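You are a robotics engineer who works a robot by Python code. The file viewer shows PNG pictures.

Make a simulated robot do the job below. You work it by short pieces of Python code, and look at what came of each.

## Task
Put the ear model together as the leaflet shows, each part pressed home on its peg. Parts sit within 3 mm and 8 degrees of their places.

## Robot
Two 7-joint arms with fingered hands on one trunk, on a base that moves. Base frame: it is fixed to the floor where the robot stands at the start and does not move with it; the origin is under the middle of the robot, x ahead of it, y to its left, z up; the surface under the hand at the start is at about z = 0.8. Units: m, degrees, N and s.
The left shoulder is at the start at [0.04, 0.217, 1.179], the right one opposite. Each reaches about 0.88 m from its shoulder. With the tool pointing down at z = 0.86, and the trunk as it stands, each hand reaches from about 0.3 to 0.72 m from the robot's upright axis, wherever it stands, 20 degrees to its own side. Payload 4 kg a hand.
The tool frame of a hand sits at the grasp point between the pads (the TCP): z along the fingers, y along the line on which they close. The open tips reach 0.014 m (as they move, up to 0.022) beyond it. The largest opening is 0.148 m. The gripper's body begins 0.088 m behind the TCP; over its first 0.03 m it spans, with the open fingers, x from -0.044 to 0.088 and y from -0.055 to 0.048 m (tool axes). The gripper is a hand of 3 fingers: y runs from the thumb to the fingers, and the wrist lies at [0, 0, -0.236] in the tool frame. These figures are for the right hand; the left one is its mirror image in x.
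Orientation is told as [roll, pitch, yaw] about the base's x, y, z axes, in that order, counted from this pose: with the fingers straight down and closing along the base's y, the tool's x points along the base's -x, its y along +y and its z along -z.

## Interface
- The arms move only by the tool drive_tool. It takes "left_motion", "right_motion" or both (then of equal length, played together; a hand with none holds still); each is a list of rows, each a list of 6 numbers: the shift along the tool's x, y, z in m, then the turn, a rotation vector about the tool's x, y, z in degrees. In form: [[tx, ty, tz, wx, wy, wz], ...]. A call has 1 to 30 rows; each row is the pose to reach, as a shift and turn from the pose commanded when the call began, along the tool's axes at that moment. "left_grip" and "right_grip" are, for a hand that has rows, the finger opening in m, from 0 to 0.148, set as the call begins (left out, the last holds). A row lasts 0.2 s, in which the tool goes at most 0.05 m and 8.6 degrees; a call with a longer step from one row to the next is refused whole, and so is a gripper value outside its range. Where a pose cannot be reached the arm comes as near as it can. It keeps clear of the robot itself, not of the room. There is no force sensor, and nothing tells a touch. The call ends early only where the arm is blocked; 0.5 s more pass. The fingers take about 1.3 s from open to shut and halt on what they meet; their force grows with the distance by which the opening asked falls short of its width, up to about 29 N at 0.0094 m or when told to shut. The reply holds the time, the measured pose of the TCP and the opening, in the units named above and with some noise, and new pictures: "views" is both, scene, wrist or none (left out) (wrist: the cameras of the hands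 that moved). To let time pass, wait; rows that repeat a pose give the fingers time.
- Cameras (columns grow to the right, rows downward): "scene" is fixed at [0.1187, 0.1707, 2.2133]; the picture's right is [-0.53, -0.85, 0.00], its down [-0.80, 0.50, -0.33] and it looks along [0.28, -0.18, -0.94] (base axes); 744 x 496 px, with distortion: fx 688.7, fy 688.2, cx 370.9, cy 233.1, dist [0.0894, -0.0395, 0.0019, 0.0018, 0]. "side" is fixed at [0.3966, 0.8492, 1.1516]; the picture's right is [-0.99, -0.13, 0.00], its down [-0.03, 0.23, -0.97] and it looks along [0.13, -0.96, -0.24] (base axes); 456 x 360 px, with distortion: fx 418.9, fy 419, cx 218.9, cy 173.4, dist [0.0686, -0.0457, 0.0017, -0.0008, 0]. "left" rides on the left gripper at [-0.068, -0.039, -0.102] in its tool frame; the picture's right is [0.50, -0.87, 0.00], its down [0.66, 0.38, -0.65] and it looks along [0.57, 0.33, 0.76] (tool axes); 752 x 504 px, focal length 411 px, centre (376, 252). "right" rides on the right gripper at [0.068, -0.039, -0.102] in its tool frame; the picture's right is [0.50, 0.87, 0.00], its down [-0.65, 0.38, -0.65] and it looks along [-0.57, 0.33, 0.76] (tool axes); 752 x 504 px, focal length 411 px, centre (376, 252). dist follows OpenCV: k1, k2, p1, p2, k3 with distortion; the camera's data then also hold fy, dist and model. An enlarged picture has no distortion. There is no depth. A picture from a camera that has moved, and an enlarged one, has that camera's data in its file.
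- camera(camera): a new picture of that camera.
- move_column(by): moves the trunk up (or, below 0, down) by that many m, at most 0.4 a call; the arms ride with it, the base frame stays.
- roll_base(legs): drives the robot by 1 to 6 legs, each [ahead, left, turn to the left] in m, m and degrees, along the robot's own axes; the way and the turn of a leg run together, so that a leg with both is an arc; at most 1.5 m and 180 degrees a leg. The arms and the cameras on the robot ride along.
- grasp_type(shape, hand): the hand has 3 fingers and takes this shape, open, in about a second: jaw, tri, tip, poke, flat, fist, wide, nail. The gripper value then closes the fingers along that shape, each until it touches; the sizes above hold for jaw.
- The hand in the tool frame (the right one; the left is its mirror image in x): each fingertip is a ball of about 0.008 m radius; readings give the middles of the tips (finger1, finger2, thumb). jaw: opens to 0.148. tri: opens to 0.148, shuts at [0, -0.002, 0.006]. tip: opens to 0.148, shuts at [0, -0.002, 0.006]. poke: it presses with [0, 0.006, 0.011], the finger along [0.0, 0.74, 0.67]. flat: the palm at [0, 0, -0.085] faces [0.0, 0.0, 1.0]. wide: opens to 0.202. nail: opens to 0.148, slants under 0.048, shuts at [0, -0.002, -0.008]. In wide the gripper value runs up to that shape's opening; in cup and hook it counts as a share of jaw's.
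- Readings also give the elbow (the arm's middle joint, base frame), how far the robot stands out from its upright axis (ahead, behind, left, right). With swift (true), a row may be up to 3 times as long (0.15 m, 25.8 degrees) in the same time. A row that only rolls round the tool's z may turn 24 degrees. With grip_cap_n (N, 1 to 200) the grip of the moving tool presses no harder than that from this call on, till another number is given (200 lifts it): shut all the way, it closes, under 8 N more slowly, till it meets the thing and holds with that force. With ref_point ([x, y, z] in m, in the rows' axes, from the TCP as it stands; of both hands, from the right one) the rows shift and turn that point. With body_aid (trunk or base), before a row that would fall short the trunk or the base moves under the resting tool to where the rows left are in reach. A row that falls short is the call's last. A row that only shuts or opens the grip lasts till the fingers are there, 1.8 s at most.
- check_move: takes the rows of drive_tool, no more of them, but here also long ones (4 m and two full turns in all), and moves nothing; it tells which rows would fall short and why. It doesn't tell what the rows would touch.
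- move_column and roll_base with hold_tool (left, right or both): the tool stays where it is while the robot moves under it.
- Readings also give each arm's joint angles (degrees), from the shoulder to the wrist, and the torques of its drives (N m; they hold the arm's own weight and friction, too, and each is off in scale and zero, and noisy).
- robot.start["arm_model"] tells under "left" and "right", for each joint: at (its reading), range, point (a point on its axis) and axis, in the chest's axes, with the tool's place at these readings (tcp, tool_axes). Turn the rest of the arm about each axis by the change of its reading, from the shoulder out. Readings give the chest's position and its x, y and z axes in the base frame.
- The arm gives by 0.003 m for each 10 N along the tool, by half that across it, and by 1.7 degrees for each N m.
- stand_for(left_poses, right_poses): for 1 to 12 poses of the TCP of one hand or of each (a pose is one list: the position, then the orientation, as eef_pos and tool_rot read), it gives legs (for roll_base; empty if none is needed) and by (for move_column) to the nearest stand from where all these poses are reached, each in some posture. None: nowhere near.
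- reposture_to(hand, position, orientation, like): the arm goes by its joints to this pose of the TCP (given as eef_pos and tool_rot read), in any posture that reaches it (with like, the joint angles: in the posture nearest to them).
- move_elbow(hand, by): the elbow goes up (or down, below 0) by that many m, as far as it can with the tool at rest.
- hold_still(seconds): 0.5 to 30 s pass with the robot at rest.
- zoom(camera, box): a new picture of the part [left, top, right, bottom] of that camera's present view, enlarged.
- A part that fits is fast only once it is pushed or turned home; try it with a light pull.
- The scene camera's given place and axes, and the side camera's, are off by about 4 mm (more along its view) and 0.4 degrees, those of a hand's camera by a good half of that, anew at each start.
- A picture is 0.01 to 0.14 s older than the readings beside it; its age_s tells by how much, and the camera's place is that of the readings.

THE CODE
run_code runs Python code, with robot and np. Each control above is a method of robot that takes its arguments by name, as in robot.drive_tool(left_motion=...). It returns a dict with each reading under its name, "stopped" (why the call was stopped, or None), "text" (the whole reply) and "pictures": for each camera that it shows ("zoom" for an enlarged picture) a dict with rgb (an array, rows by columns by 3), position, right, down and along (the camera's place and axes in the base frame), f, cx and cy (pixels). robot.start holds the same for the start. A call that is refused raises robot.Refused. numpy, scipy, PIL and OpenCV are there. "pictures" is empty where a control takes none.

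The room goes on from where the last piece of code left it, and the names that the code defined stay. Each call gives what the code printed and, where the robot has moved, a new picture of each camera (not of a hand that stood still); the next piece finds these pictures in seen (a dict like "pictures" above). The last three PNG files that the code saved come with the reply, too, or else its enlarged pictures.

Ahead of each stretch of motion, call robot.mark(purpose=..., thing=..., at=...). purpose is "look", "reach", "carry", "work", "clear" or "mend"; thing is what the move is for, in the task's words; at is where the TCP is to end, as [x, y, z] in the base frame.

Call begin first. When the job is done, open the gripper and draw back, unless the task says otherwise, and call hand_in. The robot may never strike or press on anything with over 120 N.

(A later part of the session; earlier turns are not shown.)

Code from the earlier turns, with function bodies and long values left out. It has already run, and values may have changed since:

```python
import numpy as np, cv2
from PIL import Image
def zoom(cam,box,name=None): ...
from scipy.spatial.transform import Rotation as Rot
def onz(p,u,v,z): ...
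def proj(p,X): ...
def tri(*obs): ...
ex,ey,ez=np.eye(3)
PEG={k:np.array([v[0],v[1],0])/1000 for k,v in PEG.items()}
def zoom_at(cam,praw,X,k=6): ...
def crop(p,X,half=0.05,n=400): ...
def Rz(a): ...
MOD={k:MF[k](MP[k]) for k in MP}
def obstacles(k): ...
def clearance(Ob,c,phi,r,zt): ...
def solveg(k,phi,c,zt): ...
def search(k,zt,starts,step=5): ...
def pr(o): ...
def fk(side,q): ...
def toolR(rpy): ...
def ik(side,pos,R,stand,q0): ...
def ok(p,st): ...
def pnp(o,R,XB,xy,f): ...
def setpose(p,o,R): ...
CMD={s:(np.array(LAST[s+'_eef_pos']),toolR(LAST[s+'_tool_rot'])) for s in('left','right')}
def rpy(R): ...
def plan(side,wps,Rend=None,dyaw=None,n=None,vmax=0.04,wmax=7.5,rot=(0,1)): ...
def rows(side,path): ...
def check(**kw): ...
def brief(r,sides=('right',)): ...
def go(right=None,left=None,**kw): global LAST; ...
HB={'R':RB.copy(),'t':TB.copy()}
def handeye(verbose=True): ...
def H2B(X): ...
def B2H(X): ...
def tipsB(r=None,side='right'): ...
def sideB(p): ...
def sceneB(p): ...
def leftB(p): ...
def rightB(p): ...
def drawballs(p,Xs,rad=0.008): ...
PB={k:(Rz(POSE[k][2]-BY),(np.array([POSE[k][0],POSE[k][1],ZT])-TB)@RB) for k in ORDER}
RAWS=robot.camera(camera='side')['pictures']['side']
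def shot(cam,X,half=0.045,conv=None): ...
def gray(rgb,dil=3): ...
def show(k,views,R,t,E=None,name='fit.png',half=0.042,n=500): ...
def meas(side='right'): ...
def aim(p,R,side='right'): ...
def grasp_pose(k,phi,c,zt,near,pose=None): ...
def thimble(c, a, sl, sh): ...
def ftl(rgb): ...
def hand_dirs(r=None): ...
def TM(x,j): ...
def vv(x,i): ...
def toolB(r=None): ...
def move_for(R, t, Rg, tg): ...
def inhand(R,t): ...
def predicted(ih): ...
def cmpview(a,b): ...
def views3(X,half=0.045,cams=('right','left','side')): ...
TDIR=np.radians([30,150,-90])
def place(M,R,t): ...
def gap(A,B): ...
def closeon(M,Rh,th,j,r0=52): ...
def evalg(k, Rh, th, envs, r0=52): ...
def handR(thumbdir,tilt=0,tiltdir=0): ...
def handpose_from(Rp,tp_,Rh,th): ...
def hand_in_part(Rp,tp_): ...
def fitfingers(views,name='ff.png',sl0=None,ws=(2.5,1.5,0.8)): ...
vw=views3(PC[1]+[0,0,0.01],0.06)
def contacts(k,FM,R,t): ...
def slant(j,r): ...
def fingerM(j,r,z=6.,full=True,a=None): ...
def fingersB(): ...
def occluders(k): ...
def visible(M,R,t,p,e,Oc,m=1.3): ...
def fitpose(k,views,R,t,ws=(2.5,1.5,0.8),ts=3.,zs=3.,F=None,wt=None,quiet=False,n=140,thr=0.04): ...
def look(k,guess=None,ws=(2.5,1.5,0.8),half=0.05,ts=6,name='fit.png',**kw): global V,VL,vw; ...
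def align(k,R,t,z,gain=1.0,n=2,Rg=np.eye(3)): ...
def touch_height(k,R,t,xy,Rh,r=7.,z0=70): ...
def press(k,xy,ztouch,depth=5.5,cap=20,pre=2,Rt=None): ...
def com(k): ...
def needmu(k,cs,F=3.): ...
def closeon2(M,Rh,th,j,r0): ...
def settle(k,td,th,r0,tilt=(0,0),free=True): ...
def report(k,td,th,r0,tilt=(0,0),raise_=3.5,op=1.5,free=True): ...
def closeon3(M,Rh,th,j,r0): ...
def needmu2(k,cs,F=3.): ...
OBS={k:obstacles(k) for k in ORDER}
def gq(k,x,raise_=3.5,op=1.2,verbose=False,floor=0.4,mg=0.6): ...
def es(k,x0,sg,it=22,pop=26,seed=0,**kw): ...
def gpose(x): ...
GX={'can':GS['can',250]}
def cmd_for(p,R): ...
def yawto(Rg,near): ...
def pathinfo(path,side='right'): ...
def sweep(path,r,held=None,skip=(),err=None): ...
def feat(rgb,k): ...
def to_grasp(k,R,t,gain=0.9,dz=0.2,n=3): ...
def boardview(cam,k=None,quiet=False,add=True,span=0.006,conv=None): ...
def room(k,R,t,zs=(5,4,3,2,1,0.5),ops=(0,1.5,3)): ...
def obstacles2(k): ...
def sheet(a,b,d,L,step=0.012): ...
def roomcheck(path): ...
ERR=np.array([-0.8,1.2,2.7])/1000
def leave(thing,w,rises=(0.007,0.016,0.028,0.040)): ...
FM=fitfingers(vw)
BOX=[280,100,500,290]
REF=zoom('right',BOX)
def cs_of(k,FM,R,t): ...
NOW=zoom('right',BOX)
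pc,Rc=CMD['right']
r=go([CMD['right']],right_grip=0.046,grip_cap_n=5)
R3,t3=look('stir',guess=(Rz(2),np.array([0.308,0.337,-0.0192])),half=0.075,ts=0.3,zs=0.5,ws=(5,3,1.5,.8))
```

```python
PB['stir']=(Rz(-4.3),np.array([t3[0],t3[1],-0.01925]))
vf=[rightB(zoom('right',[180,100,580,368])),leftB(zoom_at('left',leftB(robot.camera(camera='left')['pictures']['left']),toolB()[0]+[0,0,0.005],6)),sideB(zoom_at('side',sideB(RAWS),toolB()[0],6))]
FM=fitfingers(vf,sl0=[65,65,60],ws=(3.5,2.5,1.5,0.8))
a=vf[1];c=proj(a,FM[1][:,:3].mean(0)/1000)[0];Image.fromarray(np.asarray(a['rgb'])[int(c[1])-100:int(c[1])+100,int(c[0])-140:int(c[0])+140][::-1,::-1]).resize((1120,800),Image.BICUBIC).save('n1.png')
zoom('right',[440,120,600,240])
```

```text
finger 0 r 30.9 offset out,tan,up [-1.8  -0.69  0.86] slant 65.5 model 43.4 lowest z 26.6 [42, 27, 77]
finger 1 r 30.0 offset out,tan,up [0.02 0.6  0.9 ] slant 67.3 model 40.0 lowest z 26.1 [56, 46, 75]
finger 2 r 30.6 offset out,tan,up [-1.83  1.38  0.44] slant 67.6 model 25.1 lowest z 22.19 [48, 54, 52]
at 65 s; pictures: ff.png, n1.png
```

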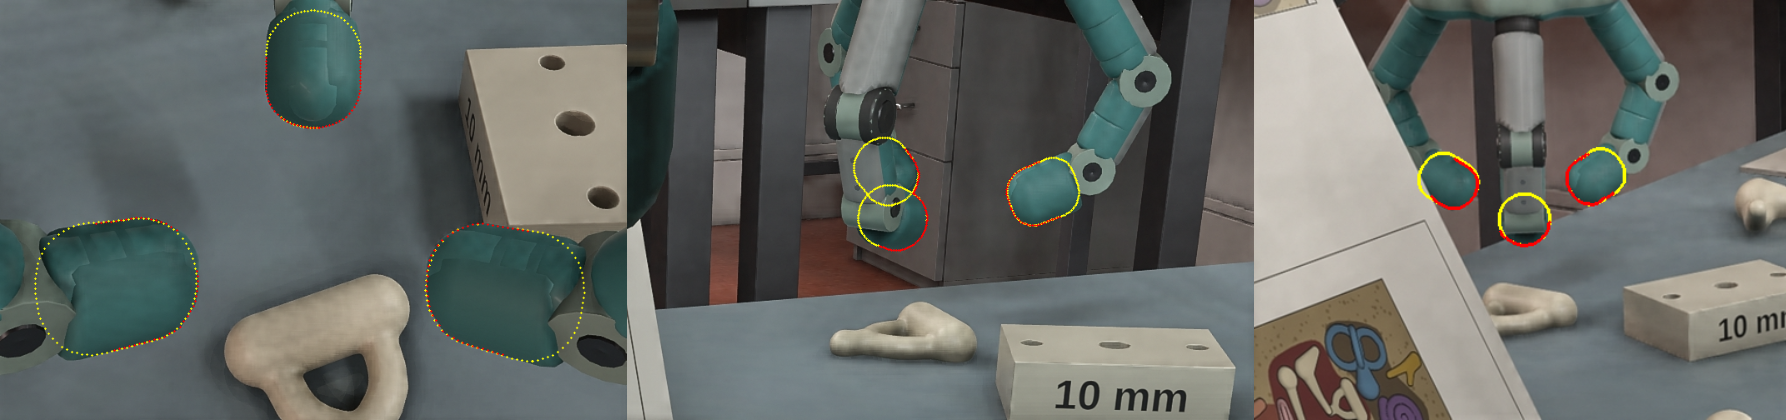

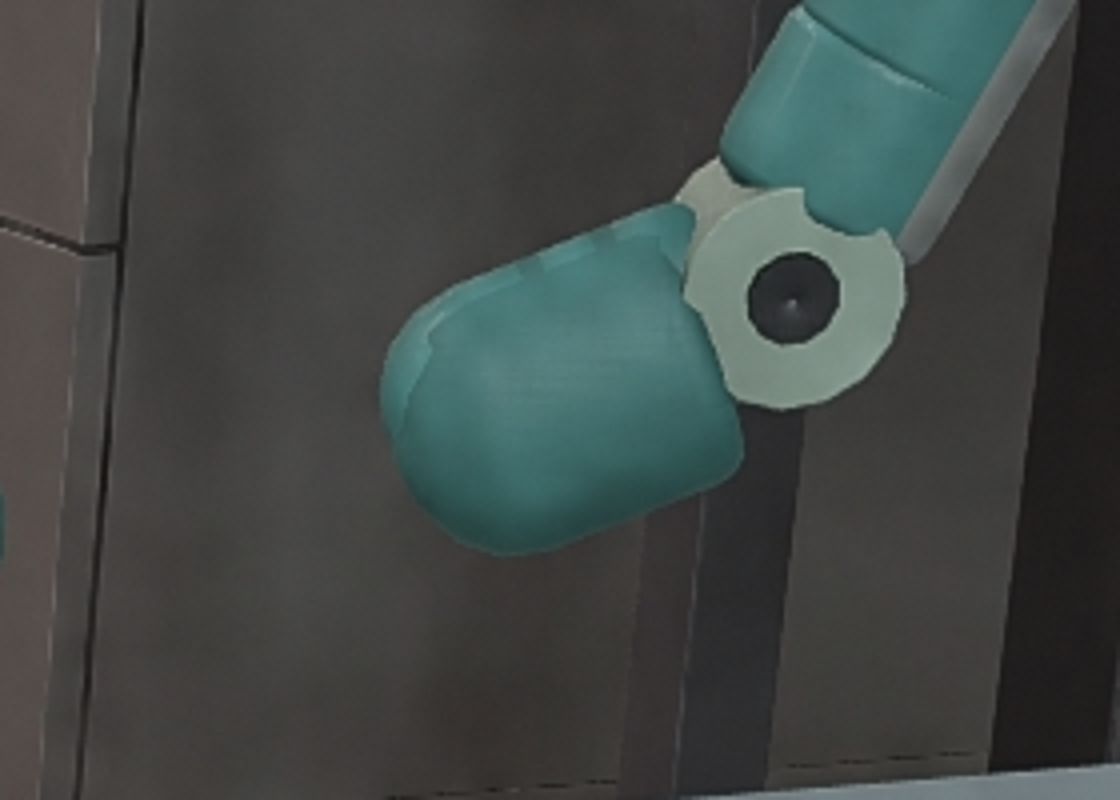

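```python
SHAPE='nail'
fingerM_jaw=fingerM;slant_jaw=slant
def slant(j,r): return slant_jaw(j,r) if SHAPE=='jaw' else 67.
def fingerM(j,r,z=None,full=True,a=None):
    if SHAPE=='jaw': return fingerM_jaw(j,r,6. if z is None else z,full,a)
    z=-7.7 if z is None else z
    a=np.pi-TDIR[j] if a is None else a;o_=np.array([np.cos(a),np.sin(a),0]);c=(r-1.2)*o_+(0.7-z)*ez;M=thimble(c,a,67,[1.8,2.7,10.2,7.9])
    s=np.radians(67);up=np.sin(s)*o_+np.cos(s)*ez;b=M[:16,:3].mean(0);s2=np.radians(32);u2=np.sin(s2)*o_+np.cos(s2)*ez
    return np.vstack([M,M[-16:]+np.r_[up*3,0.3]]+[np.r_[b+up*19+u2*h,9] for h in range(0,36,4)])
OBS['stir']=obstacles2('stir')
print((fingerM(0,30)[:,2]-fingerM(0,30)[:,3]).min())
zf=-(fingerM(0,30)[:,2]-fingerM(0,30)[:,3]).min()
def scan(k,z,starts,tds,r0=42,mumax=1.2):
    M=MOD[k];Ob=OBS[k]
    for td in tds:
        Rh=handR(td);D=np.array([Rh@[np.cos(np.pi-a),np.sin(np.pi-a),0] for a in TDIR]);sols=[]
        for c in starts:
            th=np.array([c[0],c[1],z]);ok=False
            for it in range(25):
                o=[closeon3(M,Rh,th,j,r0) for j in range(3)]
                if any(a is None for a in o): break
                r=np.array([a[0] for a in o]);st=(r-r.mean())@D*(2/3)
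                if np.abs(st).max()<0.15: ok=True;break
                th+=np.clip(st,-2,2)*0.5
            if not ok or any(np.linalg.norm(th-s_)<1.5 for s_ in sols): continue
            sols.append(th);mu=needmu2(k,[(a[1],a[2]) for a in o])
            if mu>mumax: continue
            need=[]
            for j in range(3):
                F=place(fingerM(j,r[j]+1),Rh,th)[::2];h=0
                while h<25 and gap(F+[0,0,h,0],Ob)[0]+1<0: h+=0.5
                need.append(h)
            print(td,th.round(1),'r',r.mean().round(1),'mu',round(mu,2),'up',[round(np.degrees(np.arcsin(a[2][2]))) for a in o],'lat',[round((np.degrees(np.arctan2(a[2][1],a[2][0])-np.arctan2(d[1],d[0]))+180)%360-180) for a,d in zip(o,D)],'raise needed',need)
scan('stir',zf-0.3,[(-10,0),(-3,10),(-3,-10),(-22,0)],np.arange(120,240,5))
```

```text
-2.2190958522339645
120 [-8.6  0.   1.9] r 21.1 mu 0.6 up [21, 29, 29] lat [1, 5, -5] raise needed [17.0, 0, 0]
125 [-8.4  0.4  1.9] r 21.2 mu 0.6 up [21, 29, 29] lat [-4, 7, -5] raise needed [18.0, 0, 0]
130 [-8.1  0.8  1.9] r 21.3 mu 0.6 up [21, 28, 29] lat [-10, 5, -6] raise needed [18.5, 0, 0]
135 [-8.   0.7  1.9] r 22.0 mu 1.01 up [21, 21, 28] lat [-17, -41, -9] raise needed [18.5, 0, 0]
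140 [-8.1 -0.2  1.9] r 23.0 mu 0.93 up [21, 21, 28] lat [-22, -34, -7] raise needed [18.5, 0, 0]
145 [-8.  -1.   1.9] r 24.0 mu 0.87 up [21, 21, 28] lat [-26, -28, -7] raise needed [18.5, 0, 0]
150 [-7.6 -1.4  1.9] r 25.0 mu 0.84 up [21, 21, 28] lat [-29, -21, -10] raise needed [18.0, 0, 0]
160 [-10.2   1.    1.9] r 29.2 mu 1.06 up [21, 21, 34] lat [-7, -20, -45] raise needed [14.5, 0, 0]
165 [-11.3   1.1   1.9] r 30.4 mu 0.8 up [21, 21, 34] lat [2, -18, -29] raise needed [13.5, 0, 0]
170 [-12.2   0.8   1.9] r 31.2 mu 0.61 up [29, 21, 26] lat [1, -15, -17] raise needed [6.0, 0, 0]
175 [-12.5   0.4   1.9] r 31.7 mu 0.56 up [21, 21, 26] lat [-2, -10, -4] raise needed [6.5, 0, 0]
180 [-12.5  -0.    1.9] r 31.8 mu 0.5 up [21, 21, 23] lat [4, -4, 0] raise needed [6.0, 0, 0]
185 [-12.5  -0.4   1.9] r 31.7 mu 0.56 up [21, 21, 26] lat [10, 2, 4] raise needed [5.5, 1.0, 0]
190 [-12.2  -0.8   1.9] r 31.2 mu 0.61 up [21, 29, 26] lat [15, -1, 17] raise needed [4.5, 5.0, 0]
195 [-11.3  -1.1   1.9] r 30.4 mu 0.79 up [21, 21, 34] lat [18, -2, 29] raise needed [3.5, 7.0, 0]
200 [-10.2  -1.    1.9] r 29.2 mu 1.06 up [21, 21, 34] lat [20, 7, 45] raise needed [2.0, 8.0, 0]
210 [-7.6  1.4  1.9] r 25.0 mu 0.84 up [21, 21, 28] lat [21, 29, 10] raise needed [0, 8.0, 0]
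215 [-8.   1.   1.9] r 24.0 mu 0.87 up [21, 21, 28] lat [28, 26, 7] raise needed [0, 9.0, 0]
220 [-8.1  0.2  1.9] r 23.0 mu 0.93 up [21, 21, 28] lat [34, 22, 7] raise needed [0, 11.5, 0]
225 [-8.  -0.7  1.9] r 22.0 mu 1.01 up [21, 21, 28] lat [41, 17, 9] raise needed [0, 13.0, 0]
230 [-8.1 -0.8  1.9] r 21.3 mu 0.6 up [28, 21, 29] lat [-5, 10, 6] raise needed [0, 14.5, 0]
235 [-8.4 -0.4  1.9] r 21.2 mu 0.6 up [29, 21, 29] lat [-7, 4, 5] raise needed [0, 16.0, 0]
at 65 s; pictures: none, as the robot has not moved
```

```python
GX['stir']=np.array([181,-12.5,-0.1,2.0,0,0,31.8])
p,Rg=handpose_from(*PB['stir'],*gpose(GX['stir']));print(p,rpy(Rg))
pc,Rc=p+[0,0,0.0075]-np.array([-0.7,1.5,3.0])/1000,Rg;p0=CMD['right'][0];dy,PSIn=yawto(Rc,158)
path=plan('right',[pc+[0,0,0.04],pc+[0,0,0.02],pc],Rend=Rc,dyaw=dy,n=9,rot=(0,0.8));pathinfo(path);sweep(path,32);roomcheck(path)
robot.mark(purpose='reach',thing='stirrup',at=p.tolist())
r=go(path,right_grip=0.050);PSI=PSIn
R3,t3=look('stir',guess=PB['stir'],half=0.06,ts=0.3,zs=0.5,ws=(2.5,1.5,.8))
print('hand in part',hand_in_part(R3,t3)[1]);FM=fitfingers(vw,ws=(3.5,2.5,1.5,0.8));contacts('stir',FM,R3,t3)
```

```text
[ 0.7472 -0.315   0.8046] [  0.0043  -0.0088 158.3027]
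max step mm 6.1000000000000005 deg 6.8
clearance [36.4, 35.1, 28.9, 22.5, 16.6, 11.3, 6.7, 3.6, 2.7]
room mm [57, 63, 66, 65, 65, 67, 67, 66, 66]
t 67.6 stopped None chest z 1.1777
right pos [ 0.7468 -0.3149  0.8118] rot [0.4, 0.1, 158.4] -cmd mm [-1.1  1.6  2.7] w 0.049 q [83.6, 41.1, -107.4, 46.5, -103.1, 84.3, -64.3] tau [20.44, 1.62, 5.33, -1.74, -0.05, -0.17, -0.03] elbow [0.4962, -0.4148, 1.1356]
   tips r [32.9 31.7 32.7] z [-6.3 -6.5 -6.6] dir [ 28.9 149.1 -90.4]
right camera from readings: board not seen
stir pos mm [306.13 334.03 -19.13] rpy [ 0.03  0.3  -4.05] change [ 0.4  -0.12  0.12  0.06  0.3   0.25] sd [0.08 0.09 0.05 0.15 0.14 0.25] n/med [(124, 0.14), (165, 0.07), (154, 0.21)]
off peg mm [239.23 338.03 -19.13] in hand [ 0.15 12.75  9.17] turn in hand [ -2.4   0.7 -27.1] dots None
hand in part [-12.86    -0.3526   9.0095]
finger 0 r 32.9 offset out,tan,up [-1.66 -0.55  3.31] slant 62.7 model 67.0 lowest z -10.57 [51, 60, 53]
finger 1 r 31.7 offset out,tan,up [-0.61 -0.55  2.85] slant 64.9 model 67.0 lowest z -11.1 [52, 61, 80]
finger 2 r 32.7 offset out,tan,up [-1.44  0.18  2.22] slant 68.2 model 67.0 lowest z -12.18 [50, 65, 0]
   gap 3.73 up angle 37.4 lowest in part 8.6
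   gap 3.59 up angle 36.1 lowest in part 8.1
   gap 3.71 up angle 44.2 lowest in part 6.7
at 68 s; pictures: scene, right, side, fit.png, ff.png
```

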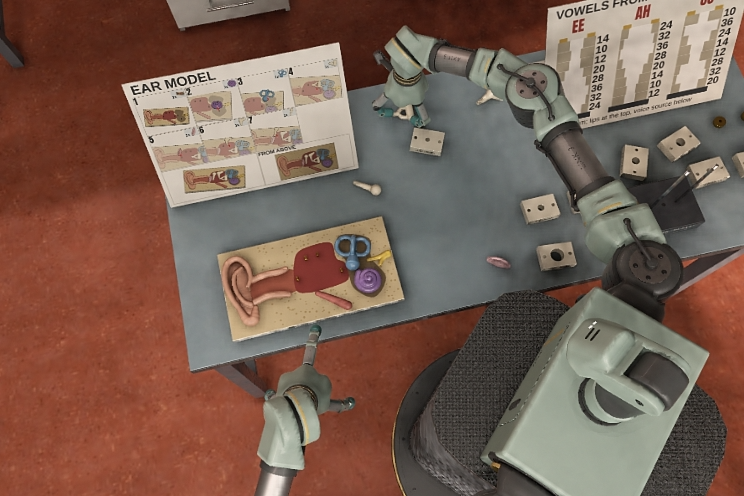

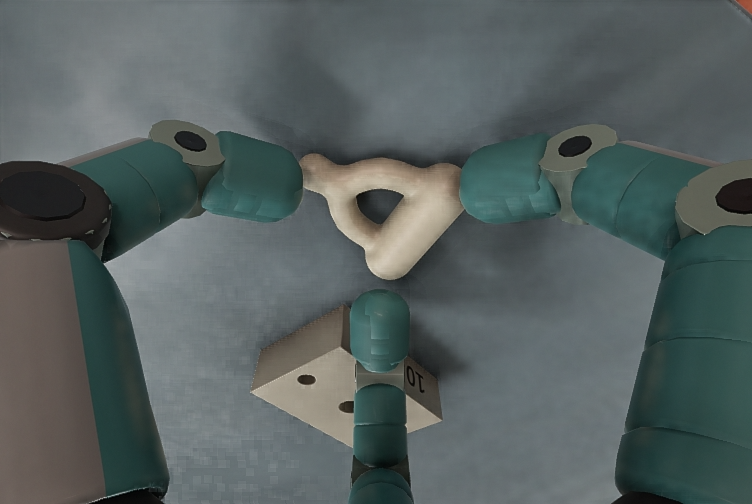

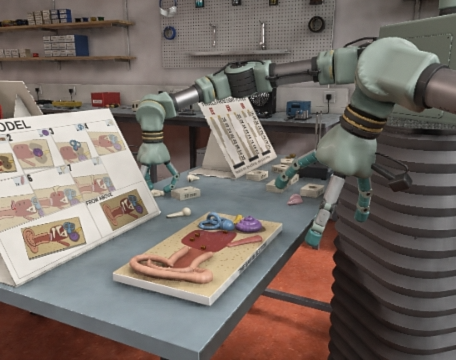

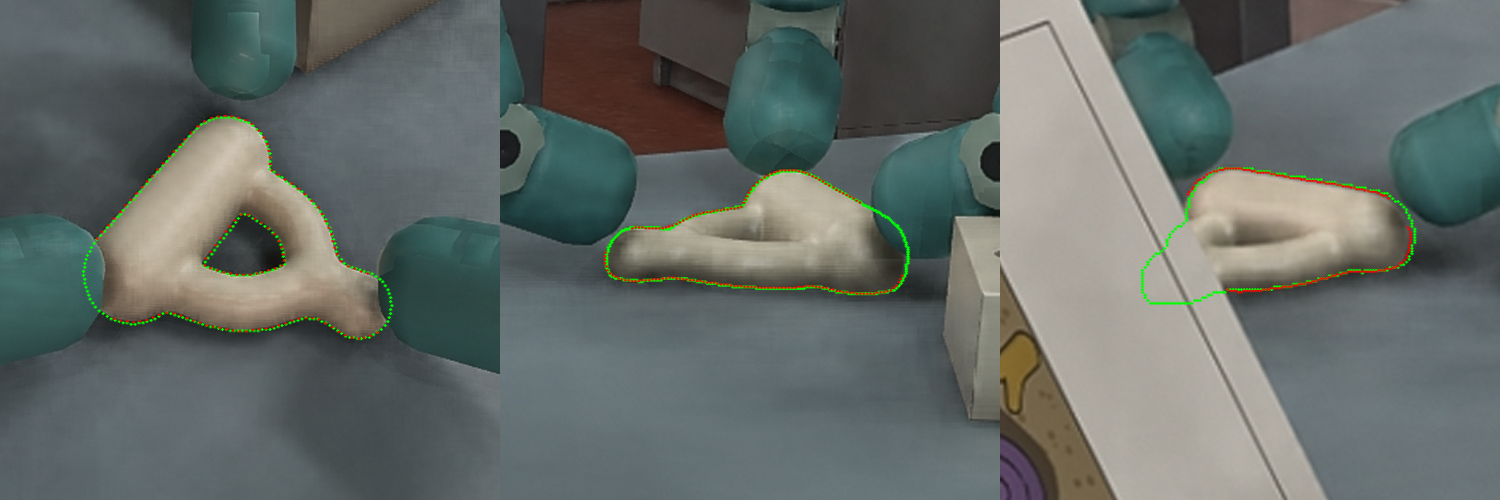

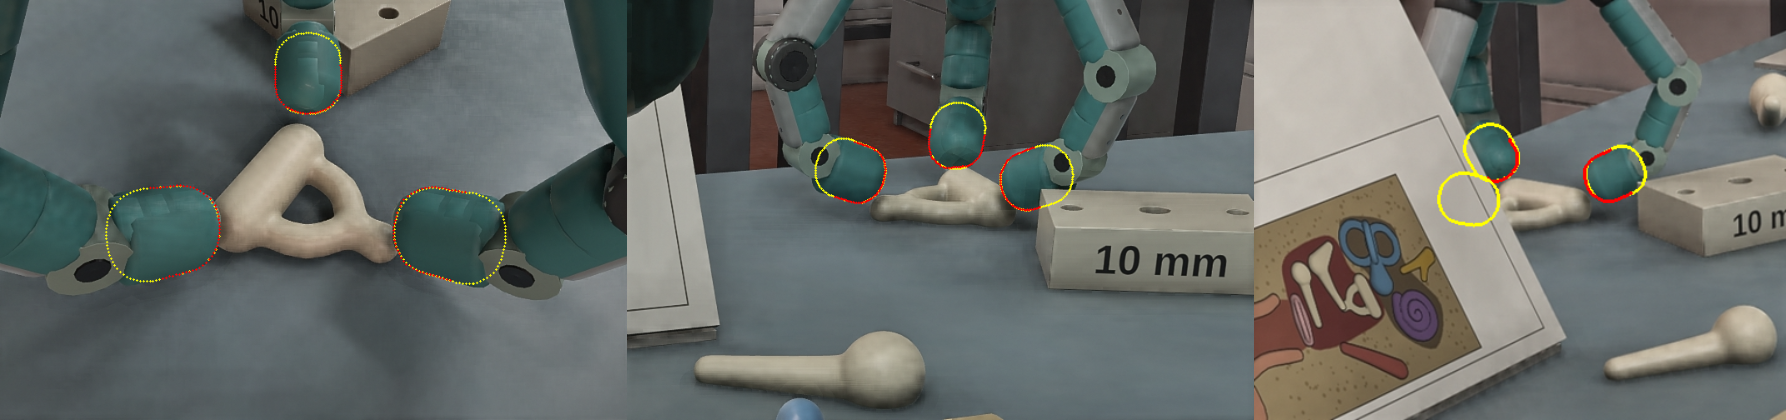

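```python
pr_=rightB(robot.camera(camera='right')['pictures']['right'])
bc=np.array([onz(pr_,u,v,0.0007) for u,v in[(251,390),(349,346),(441,421)]])*1000;print(bc,np.linalg.norm(bc[1]-bc[0]),np.linalg.norm(bc[2]-bc[1]))
BE=np.c_[np.vstack([np.linspace(bc[0],bc[1],30),np.linspace(bc[1],bc[2],30)]),np.zeros(60)]
Fb=fingersB();print('block gap at grasp',[round(float(gap(F-[0,0,7.3,0],np.vstack([BE-[0,0,h,0] for h in(0,5,10,15)]))[0]),1) for F in Fb])
for dz in(5,7.3):
    print(dz);contacts('stir',[F-[0,0,dz,0] for F in FM],R3,t3)
cs=cs_of('stir',[F-[0,0,7.3,0] for F in FM],R3,t3);print(needmu2('stir',cs))
```

```text
[[282.3591 239.8449   0.7   ]
 [306.1308 284.907    0.7   ]
 [366.689  252.6974   0.7   ]] 50.94787913047563 68.59124161129805
block gap at grasp [70.2, -1.8, 60.4]
5
   gap 0.97 up angle 28.7 lowest in part 3.6
   gap 0.95 up angle 27.2 lowest in part 3.1
   gap 0.7 up angle 30.3 lowest in part 1.7
7.3
   gap -0.09 up angle 24.8 lowest in part 1.3
   gap -0.04 up angle 23.1 lowest in part 0.8
   gap -0.3 up angle 21.7 lowest in part -0.6
  at [ 2.9 21.8  7.7] normal dir 67.0 up 25.0
  at [  3.3 -21.7   7.5] normal dir -64.0 up 23.0
  at [-40.6  -0.2   4.6] normal dir -178.0 up 21.0
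0.4748284153487375
at 68 s; pictures: none, as the robot has not moved
```

```python
Xh=np.array([0.3165,0.2892,0.004])
a=shot('left',Xh,0.02);b=shot('side',Xh,0.02);c=shot('right',Xh,0.035)
def big(p,X,half,n=640,flip=False):
    im=crop(p,X,half,n);cc=proj(p,X)[0];s=p['f']*half/((X-p['position'])@p['along'])
    return im,(lambda u,v:(p,cc[0]-s+(u)*2*s/n,cc[1]-s+(v)*2*s/n))
ia,fa=big(a,Xh,0.035);ib,fb=big(b,Xh,0.035);ic,fc=big(c,Xh,0.035)
Image.fromarray(ia).save('a.png');Image.fromarray(ib).save('b.png');Image.fromarray(ic).save('c.png')
```

```text
at 68 s; pictures: a.png, b.png, c.png
```

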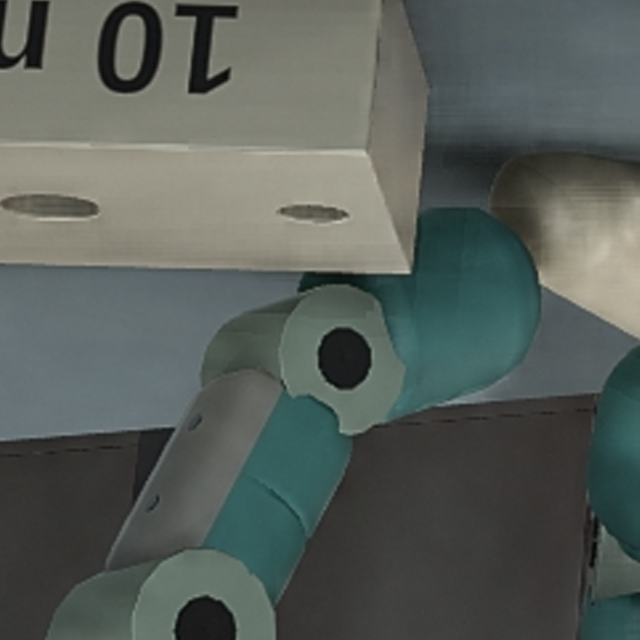

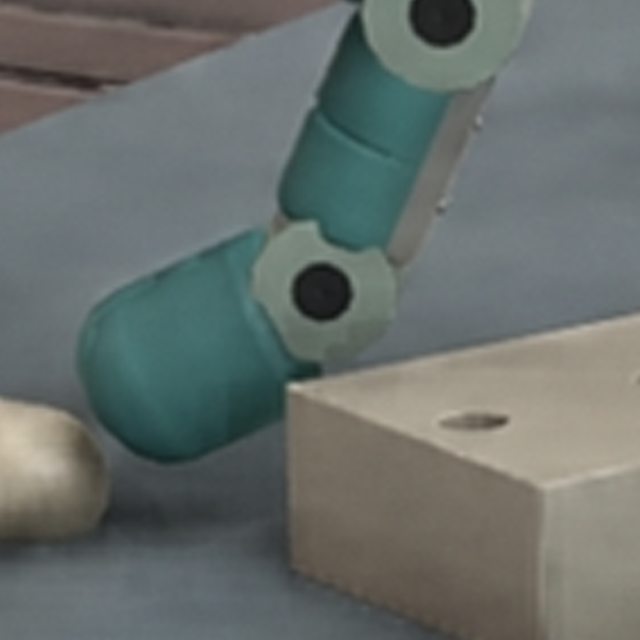

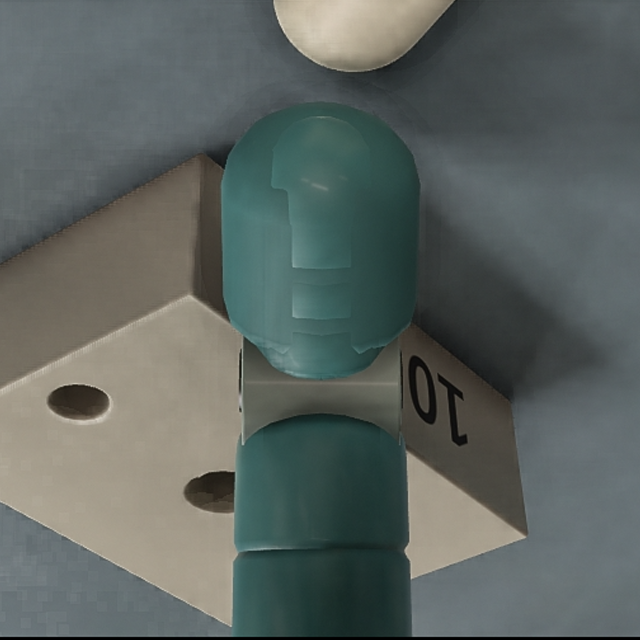

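```python
cor,e=tri(fa(412,274),fb(287,383),fc(191,294));print('corner',cor*1000,e)
hub,e=tri(fa(344,357),fb(322,291));print('hub face',hub*1000,e)
far=onz(*fc(527,536),cor[2]);sd_=(far-cor)/np.linalg.norm(far-cor);print(far*1000,sd_)
F1=FM[1];b_=F1[:16,:3].mean(0);up_=(F1[-16:,:3].mean(0)-b_)/8;tg_=np.cross(ez,up_);tg_/=np.linalg.norm(tg_);print('b',b_,'up',up_,'hub rel',(hub*1000-b_)@up_,(hub*1000-b_)@tg_,(hub*1000-b_)@np.cross(up_,tg_))
t_=np.linspace(0,6.283,60)[:,None];o2=np.cross(up_,tg_);sg=np.sign((b_-hub*1000)@tg_)
Pn=np.vstack([hub*1000+7.9*(np.cos(t_)*up_+np.sin(t_)*o2)+sg*tg_*w for w in np.linspace(0,18,10)]+[b_+up_*h+10.6*(np.cos(t_)*tg_+np.sin(t_)*o2) for h in range(6,18)])
nrm=np.array([-sd_[1],sd_[0],0]);q=Pn-cor*1000
for sh in(0,2,4,6):
    ins=((q@nrm+sh)<0)&(q@sd_>0);print('shift',sh,'free descent',q[ins,2].min().round(1) if ins.any() else 'all')
print(nrm)
```

```text
corner [302.786  284.4879   1.2691] [np.float64(0.2), np.float64(0.4), np.float64(0.6)]
hub face [310.2918 284.8217   9.424 ] [np.float64(0.1), np.float64(0.1)]
[366.2898 254.3952   1.2691] [ 0.9037 -0.4282  0.    ]
b [308.7383 303.9459  -1.1232] up [ 0.4184 -0.8023  0.4257] hub rel 20.483333630484097 -7.466165578362012 2.0195358493859
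shift 0 free descent 2.9
shift 2 free descent all
shift 4 free descent all
shift 6 free descent all
[0.4282 0.9037 0.    ]
at 68 s; pictures: none, as the robot has not moved
```

```python
ctr=np.mean([F[:16,:3].mean(0) for F in FM],0)/1000
def nudge(d,rv,about):
    D=Rot.from_rotvec(np.radians(rv)).as_matrix();pb,Rb=toolB();pn=about+np.array(d)/1000+D@(pb-about);pc,Rc=CMD['right']
    return (pc+HB['R']@(pn-pb),HB['R']@D@HB['R'].T@Rc),[np.c_[(F[:,:3]-about*1000)@D.T+about*1000+d,F[:,3]] for F in FM]
(pc,Rc),Fn=nudge([0.1,0.2,-7.2],[0,1.1,3.0],ctr);contacts('stir',Fn,R3,t3);print([(F[:,2]-F[:,3]).min().round(1) for F in Fn],needmu2('stir',cs_of('stir',Fn,R3,t3)))
r=go(plan('right',[pc],Rend=Rc,n=4,rot=(0,0.5)))
R3,t3=look('stir',guess=(R3,t3),half=0.06,ts=0.3,zs=0.5,ws=(2.5,1.5,.8))
FM=fitfingers(vw,ws=(3.5,2.5,1.5,0.8));contacts('stir',FM,R3,t3);print(needmu2('stir',cs_of('stir',FM,R3,t3)))
```

```text
gap 0.33 up angle 26.1 lowest in part 1.0
   gap -0.46 up angle 22.7 lowest in part 0.6
   gap 0.06 up angle 26.8 lowest in part 0.2
  at [ 1.9 22.   7.8] normal dir 75.0 up 26.0
  at [  4.1 -21.2   7.4] normal dir -57.0 up 23.0
  at [-40.4  -0.5   5. ] normal dir -174.0 up 26.0
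[np.float64(-18.1), np.float64(-18.6), np.float64(-18.7)] 0.5793794315454641
t 68.7 stopped None chest z 1.1777
right pos [ 0.7475 -0.3141  0.8045] rot [-0.9, 0.1, 161.3] -cmd mm [-0.6  2.4  2.6] w 0.049 q [82.5, 41.7, -106.5, 46.8, -102.3, 82.5, -66.8] tau [20.15, 3.18, 4.55, -1.24, -0.09, -0.16, -0.02] elbow [0.4944, -0.4196, 1.1306]
   tips r [32.9 31.7 32.7] z [-6.3 -6.5 -6.6] dir [ 28.9 149.1 -90.4]
right camera from readings: board not seen
stir pos mm [306.02 334.73 -19.34] rpy [-0.16  0.29 -4.55] change [-0.11  0.7  -0.21 -0.19  0.01 -0.5 ] sd [0.07 0.08 0.05 0.15 0.14 0.22] n/med [(125, 0.07), (144, 0.12), (143, 0.1)]
off peg mm [239.12 338.73 -19.34] in hand [-0.2  13.7   1.77] turn in hand [ -3.7   0.2 -23.7] dots None
finger 0 r 32.9 offset out,tan,up [-1.06 -1.23  2.53] slant 64.9 model 67.0 lowest z -19.22 [49, 31, 20]
finger 1 r 31.7 offset out,tan,up [-0.23  0.12  2.69] slant 65.7 model 67.0 lowest z -19.04 [39, 60, 80]
finger 2 r 32.7 offset out,tan,up [-2.38 -0.34  2.16] slant 70.5 model 67.0 lowest z -18.92 [49, 65, 0]
   gap -0.27 up angle 24.5 lowest in part 0.2
   gap -0.09 up angle 25.0 lowest in part 0.3
   gap -0.14 up angle 26.0 lowest in part 0.2
  at [ 2.  22.1  7.6] normal dir 75.0 up 24.0
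  at [  4.  -21.2   7.6] normal dir -58.0 up 24.0
  at [-40.3  -0.6   5. ] normal dir -172.0 up 27.0
0.5863707252647699
at 69 s; pictures: scene, right, side, fit.png, ff.png
```

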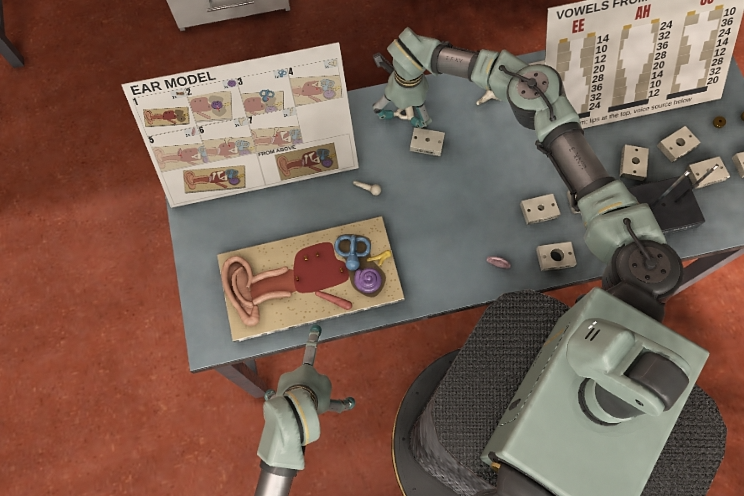

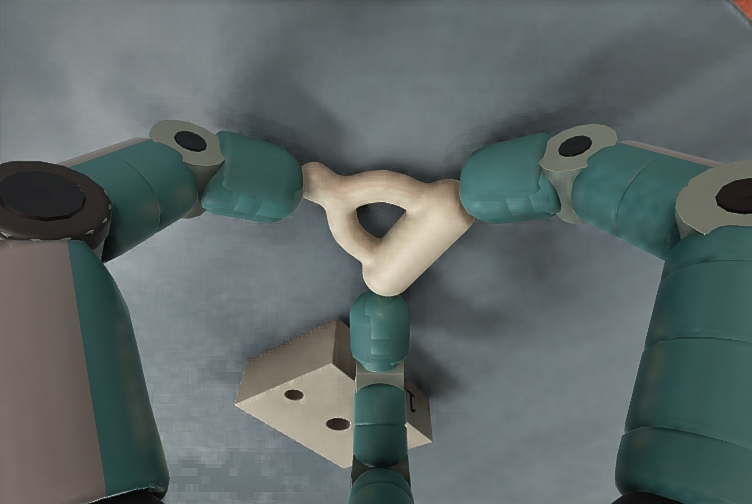

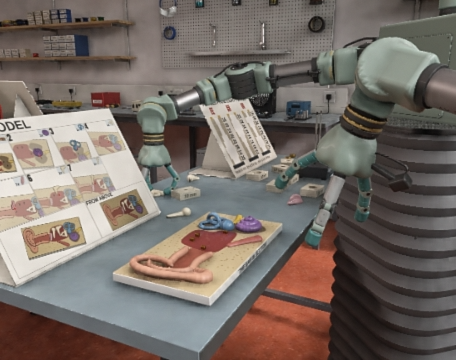

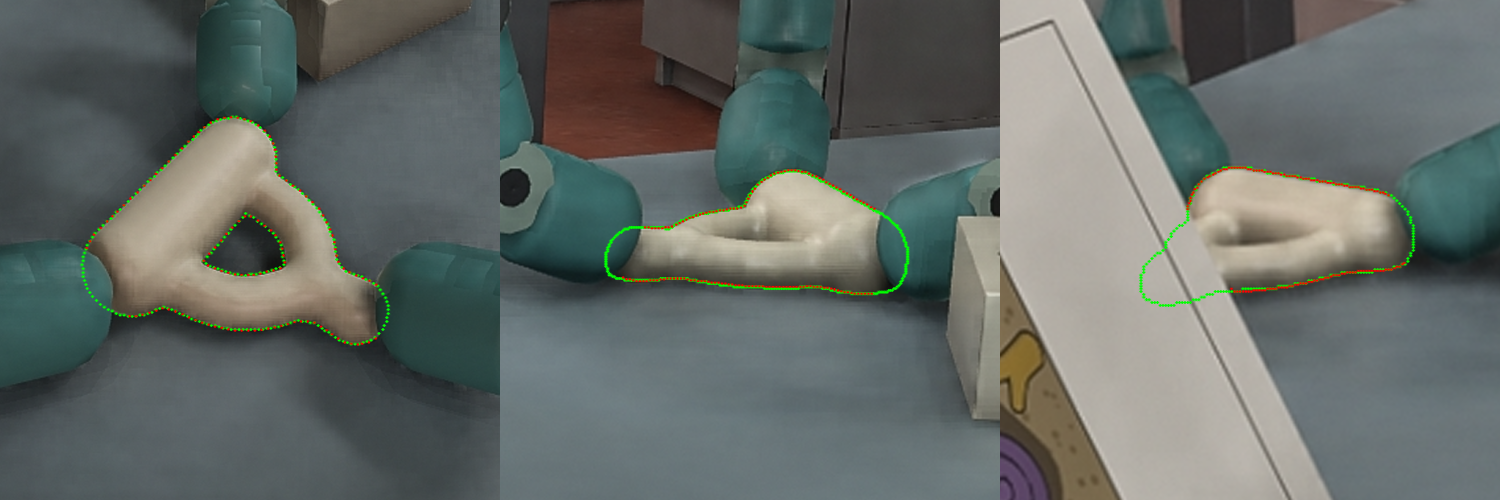

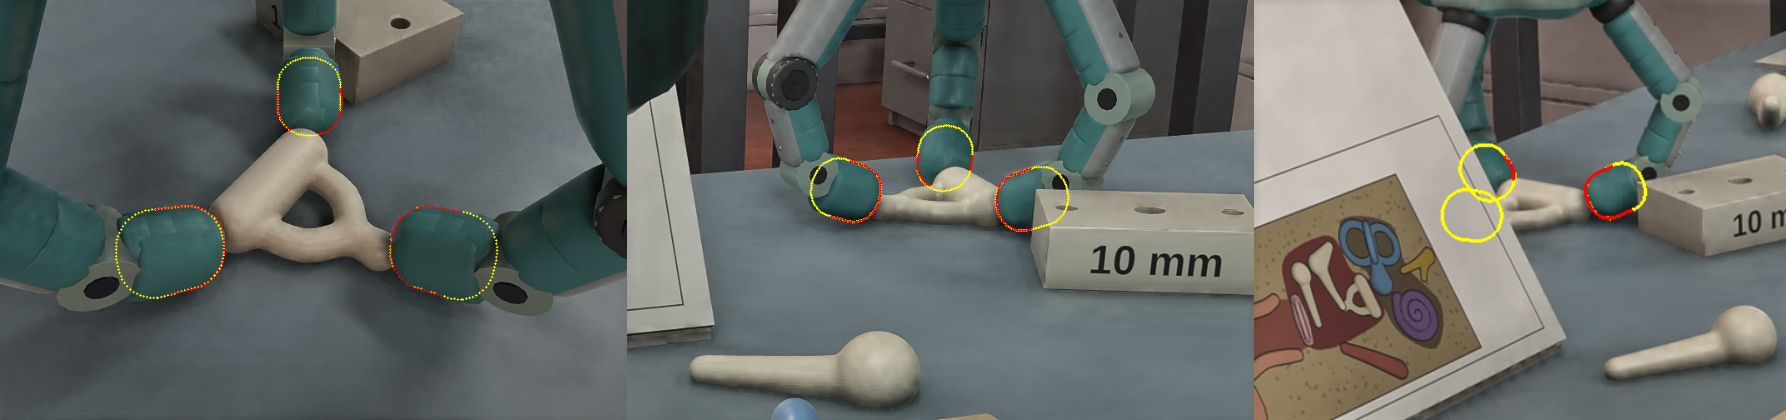

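```python
pc,Rc=CMD['right']
r=go([(pc-[0,0,0.0015],Rc)]*2)
r=go([CMD['right']],right_grip=0.0,grip_cap_n=4);print(r['right_fingertips'])
R3,t3=look('stir',guess=(R3,t3),half=0.06,ts=1,zs=0.5,ws=(3.5,2.5,1.5,.8));IH=inhand(R3,t3)
FM=fitfingers(vw,ws=(3.5,2.5,1.5,0.8));contacts('stir',FM,R3,t3);print(needmu2('stir',cs_of('stir',FM,R3,t3)))
BOX=[270,130,500,310];REF=zoom('right',BOX)
```

```text
t 69.4 stopped None chest z 1.1778
right pos [ 0.7471 -0.3164  0.8047] rot [-0.9, 0.1, 161.3] -cmd mm [-1.   0.1  4.3] w 0.049 q [82.4, 41.5, -106.4, 46.3, -102.2, 82.4, -67.1] tau [19.91, 2.09, 5.04, -1.87, -0.1, -0.13, 0.01] elbow [0.4917, -0.4163, 1.1326]
   tips r [32.9 31.7 32.7] z [-6.3 -6.5 -6.6] dir [ 28.9 149.1 -90.4]
t 70.1 stopped None chest z 1.1778
right pos [ 0.7473 -0.3163  0.8046] rot [-0.9, 0.1, 161.3] -cmd mm [-0.8  0.2  4.2] w 0.0484 q [82.3, 41.5, -106.4, 46.2, -102.2, 82.4, -67.2] tau [20.34, 2.54, 4.83, -1.12, -0.03, -0.08, 0.02] elbow [0.4969, -0.4158, 1.1311]
   tips r [30.9 32.1 31.4] z [-8.  -8.2 -7.6] dir [ 28.6 151.  -91.6]
[[0.0271, 0.0148, -0.008], [-0.0281, 0.0156, -0.0082], [-0.0009, -0.0314, -0.0076]]
right camera from readings: board not seen
stir pos mm [306.48 335.02 -19.37] rpy [-0.39  0.15 -5.48] change [ 0.46  0.29 -0.03 -0.24 -0.12 -0.93] sd [0.09 0.09 0.05 0.17 0.18 0.27] n/med [(120, 0.13), (141, 0.11), (150, 0.11)]
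off peg mm [239.58 339.02 -19.37] in hand [-0.42 12.02  1.93] turn in hand [ -3.8  -0.1 -22.8] dots None
finger 0 r 30.9 offset out,tan,up [-1.9   0.36 -1.47] slant 64.9 model 67.0 lowest z -21.38 [47, 21, 14]
finger 1 r 32.1 offset out,tan,up [-2.39 -0.66  0.18] slant 67.3 model 67.0 lowest z -19.82 [38, 61, 82]
finger 2 r 31.4 offset out,tan,up [-0.02 -1.63  0.38] slant 70.8 model 67.0 lowest z -19.6 [49, 65, 0]
   gap -2.73 up angle 19.7 lowest in part -1.8
   gap -1.19 up angle 23.7 lowest in part -0.6
   gap -0.84 up angle 22.4 lowest in part -0.4
  at [ 1.4 22.5  7. ] normal dir 79.0 up 20.0
  at [  4.1 -21.3   7.4] normal dir -57.0 up 23.0
  at [-40.4  -1.    4.7] normal dir -168.0 up 23.0
0.5038036952172348
at 70 s; pictures: scene, side, fit.png, ff.png
```

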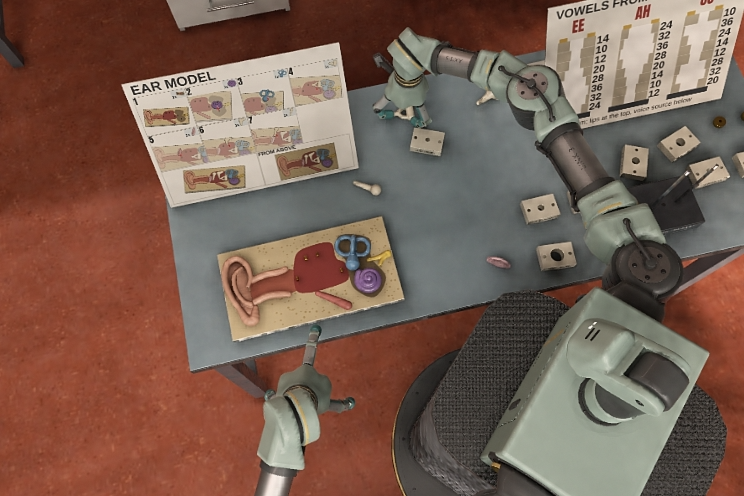

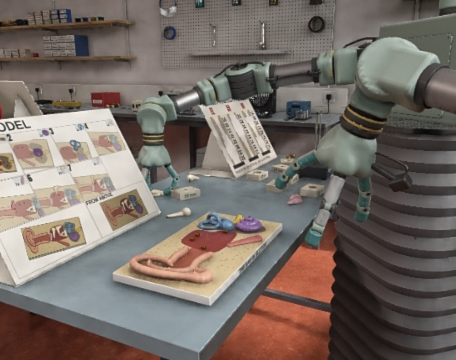

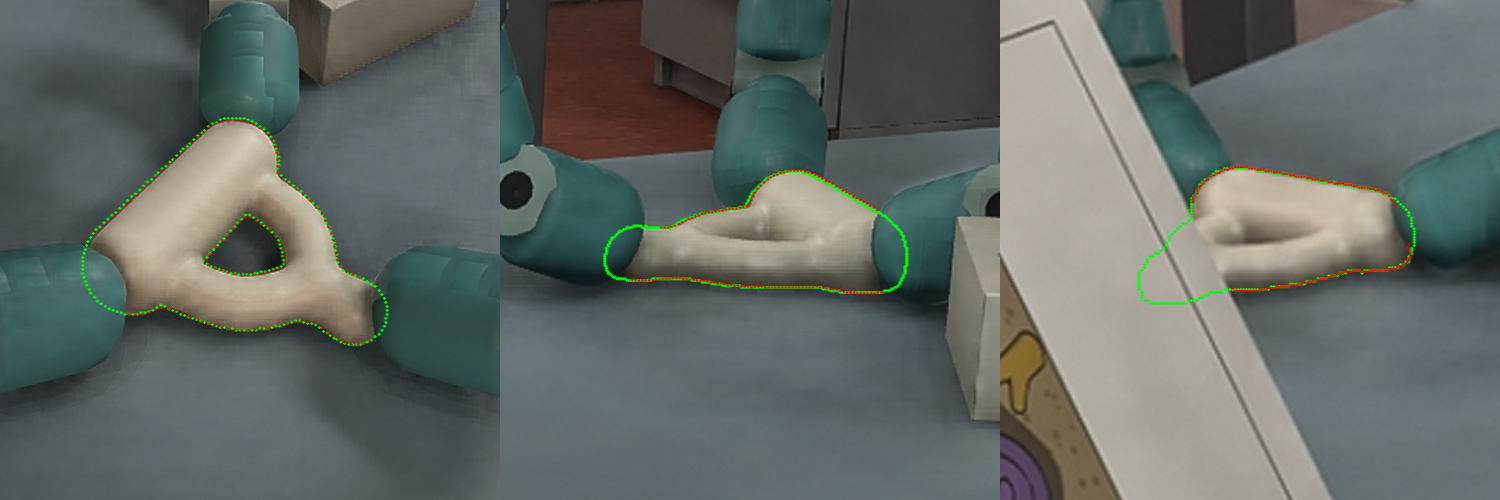

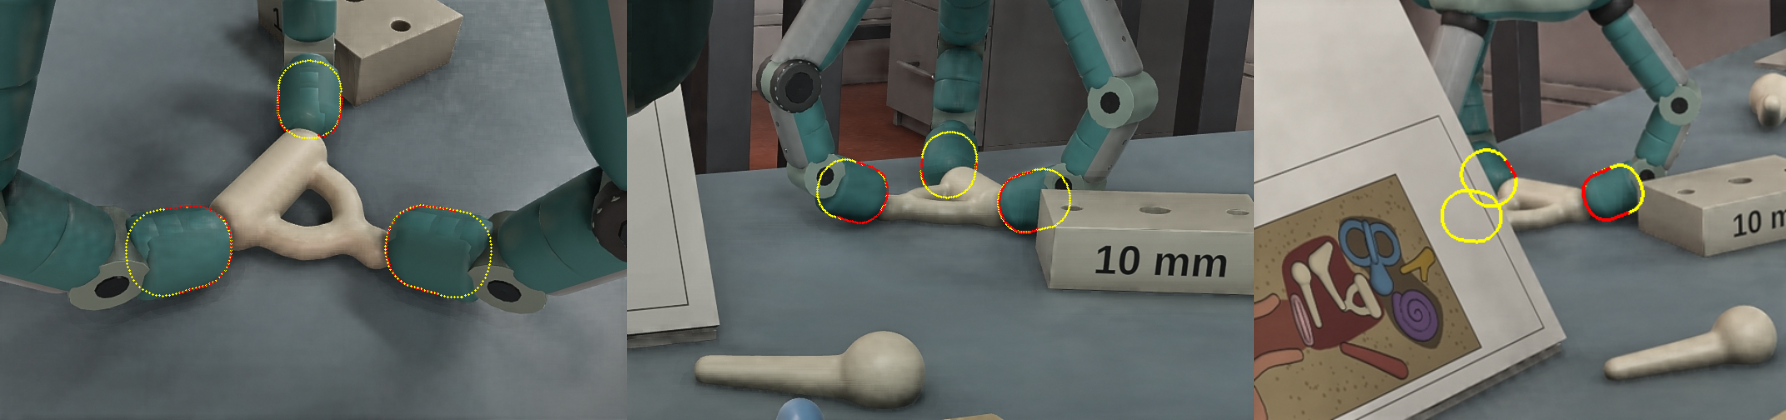

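```python
robot.mark(purpose='carry',thing='stirrup',at=B2H(PEG['stir']+[-0.012,0,0.008]).tolist())
pc,Rc=CMD['right']
r=go([(pc+[d*0.2,-d*0.2,d],Rc) for d in(0.003,0.006,0.008)]);print(r['right_fingertips'])
R4,t4=look('stir',half=0.06,ts=6,ws=(4,2.5,1.5,.8))
NOW=zoom('right',BOX);Image.fromarray(np.hstack([REF['rgb'],NOW['rgb']])).save('now.png')
```

```text
t 71.2 stopped None chest z 1.1777
right pos [ 0.7479 -0.3163  0.8123] rot [-0.9, 0.3, 161.1] -cmd mm [-1.8  1.8  3.9] w 0.0493 q [83.2, 41.7, -106.6, 46.6, -102.4, 83.2, -67.4] tau [20.97, 1.06, 4.25, -1.3, -0.02, -0.06, -0.06] elbow [0.4931, -0.4184, 1.1339]
   tips r [30.2 32.1 31.4] z [-7.7 -8.2 -7.6] dir [ 28.7 151.  -91.6]
[[0.0265, 0.0145, -0.0077], [-0.0281, 0.0156, -0.0082], [-0.0009, -0.0314, -0.0076]]
right camera from readings: board not seen
stir pos mm [307.53 335.52 -12.05] rpy [ 0.01  1.03 -4.24] change [ 1.24 -0.04 -0.38  0.27  0.84  1.44] sd [0.09 0.1  0.06 0.18 0.17 0.29] n/med [(117, 0.16), (140, 0.1), (152, 0.19)]
off peg mm [240.63 339.52 -12.05] in hand [-0.44 13.26  2.29] turn in hand [ 0.8  0.2 -1.4] dots None
at 71 s; pictures: scene, right, side, fit.png, now.png
```

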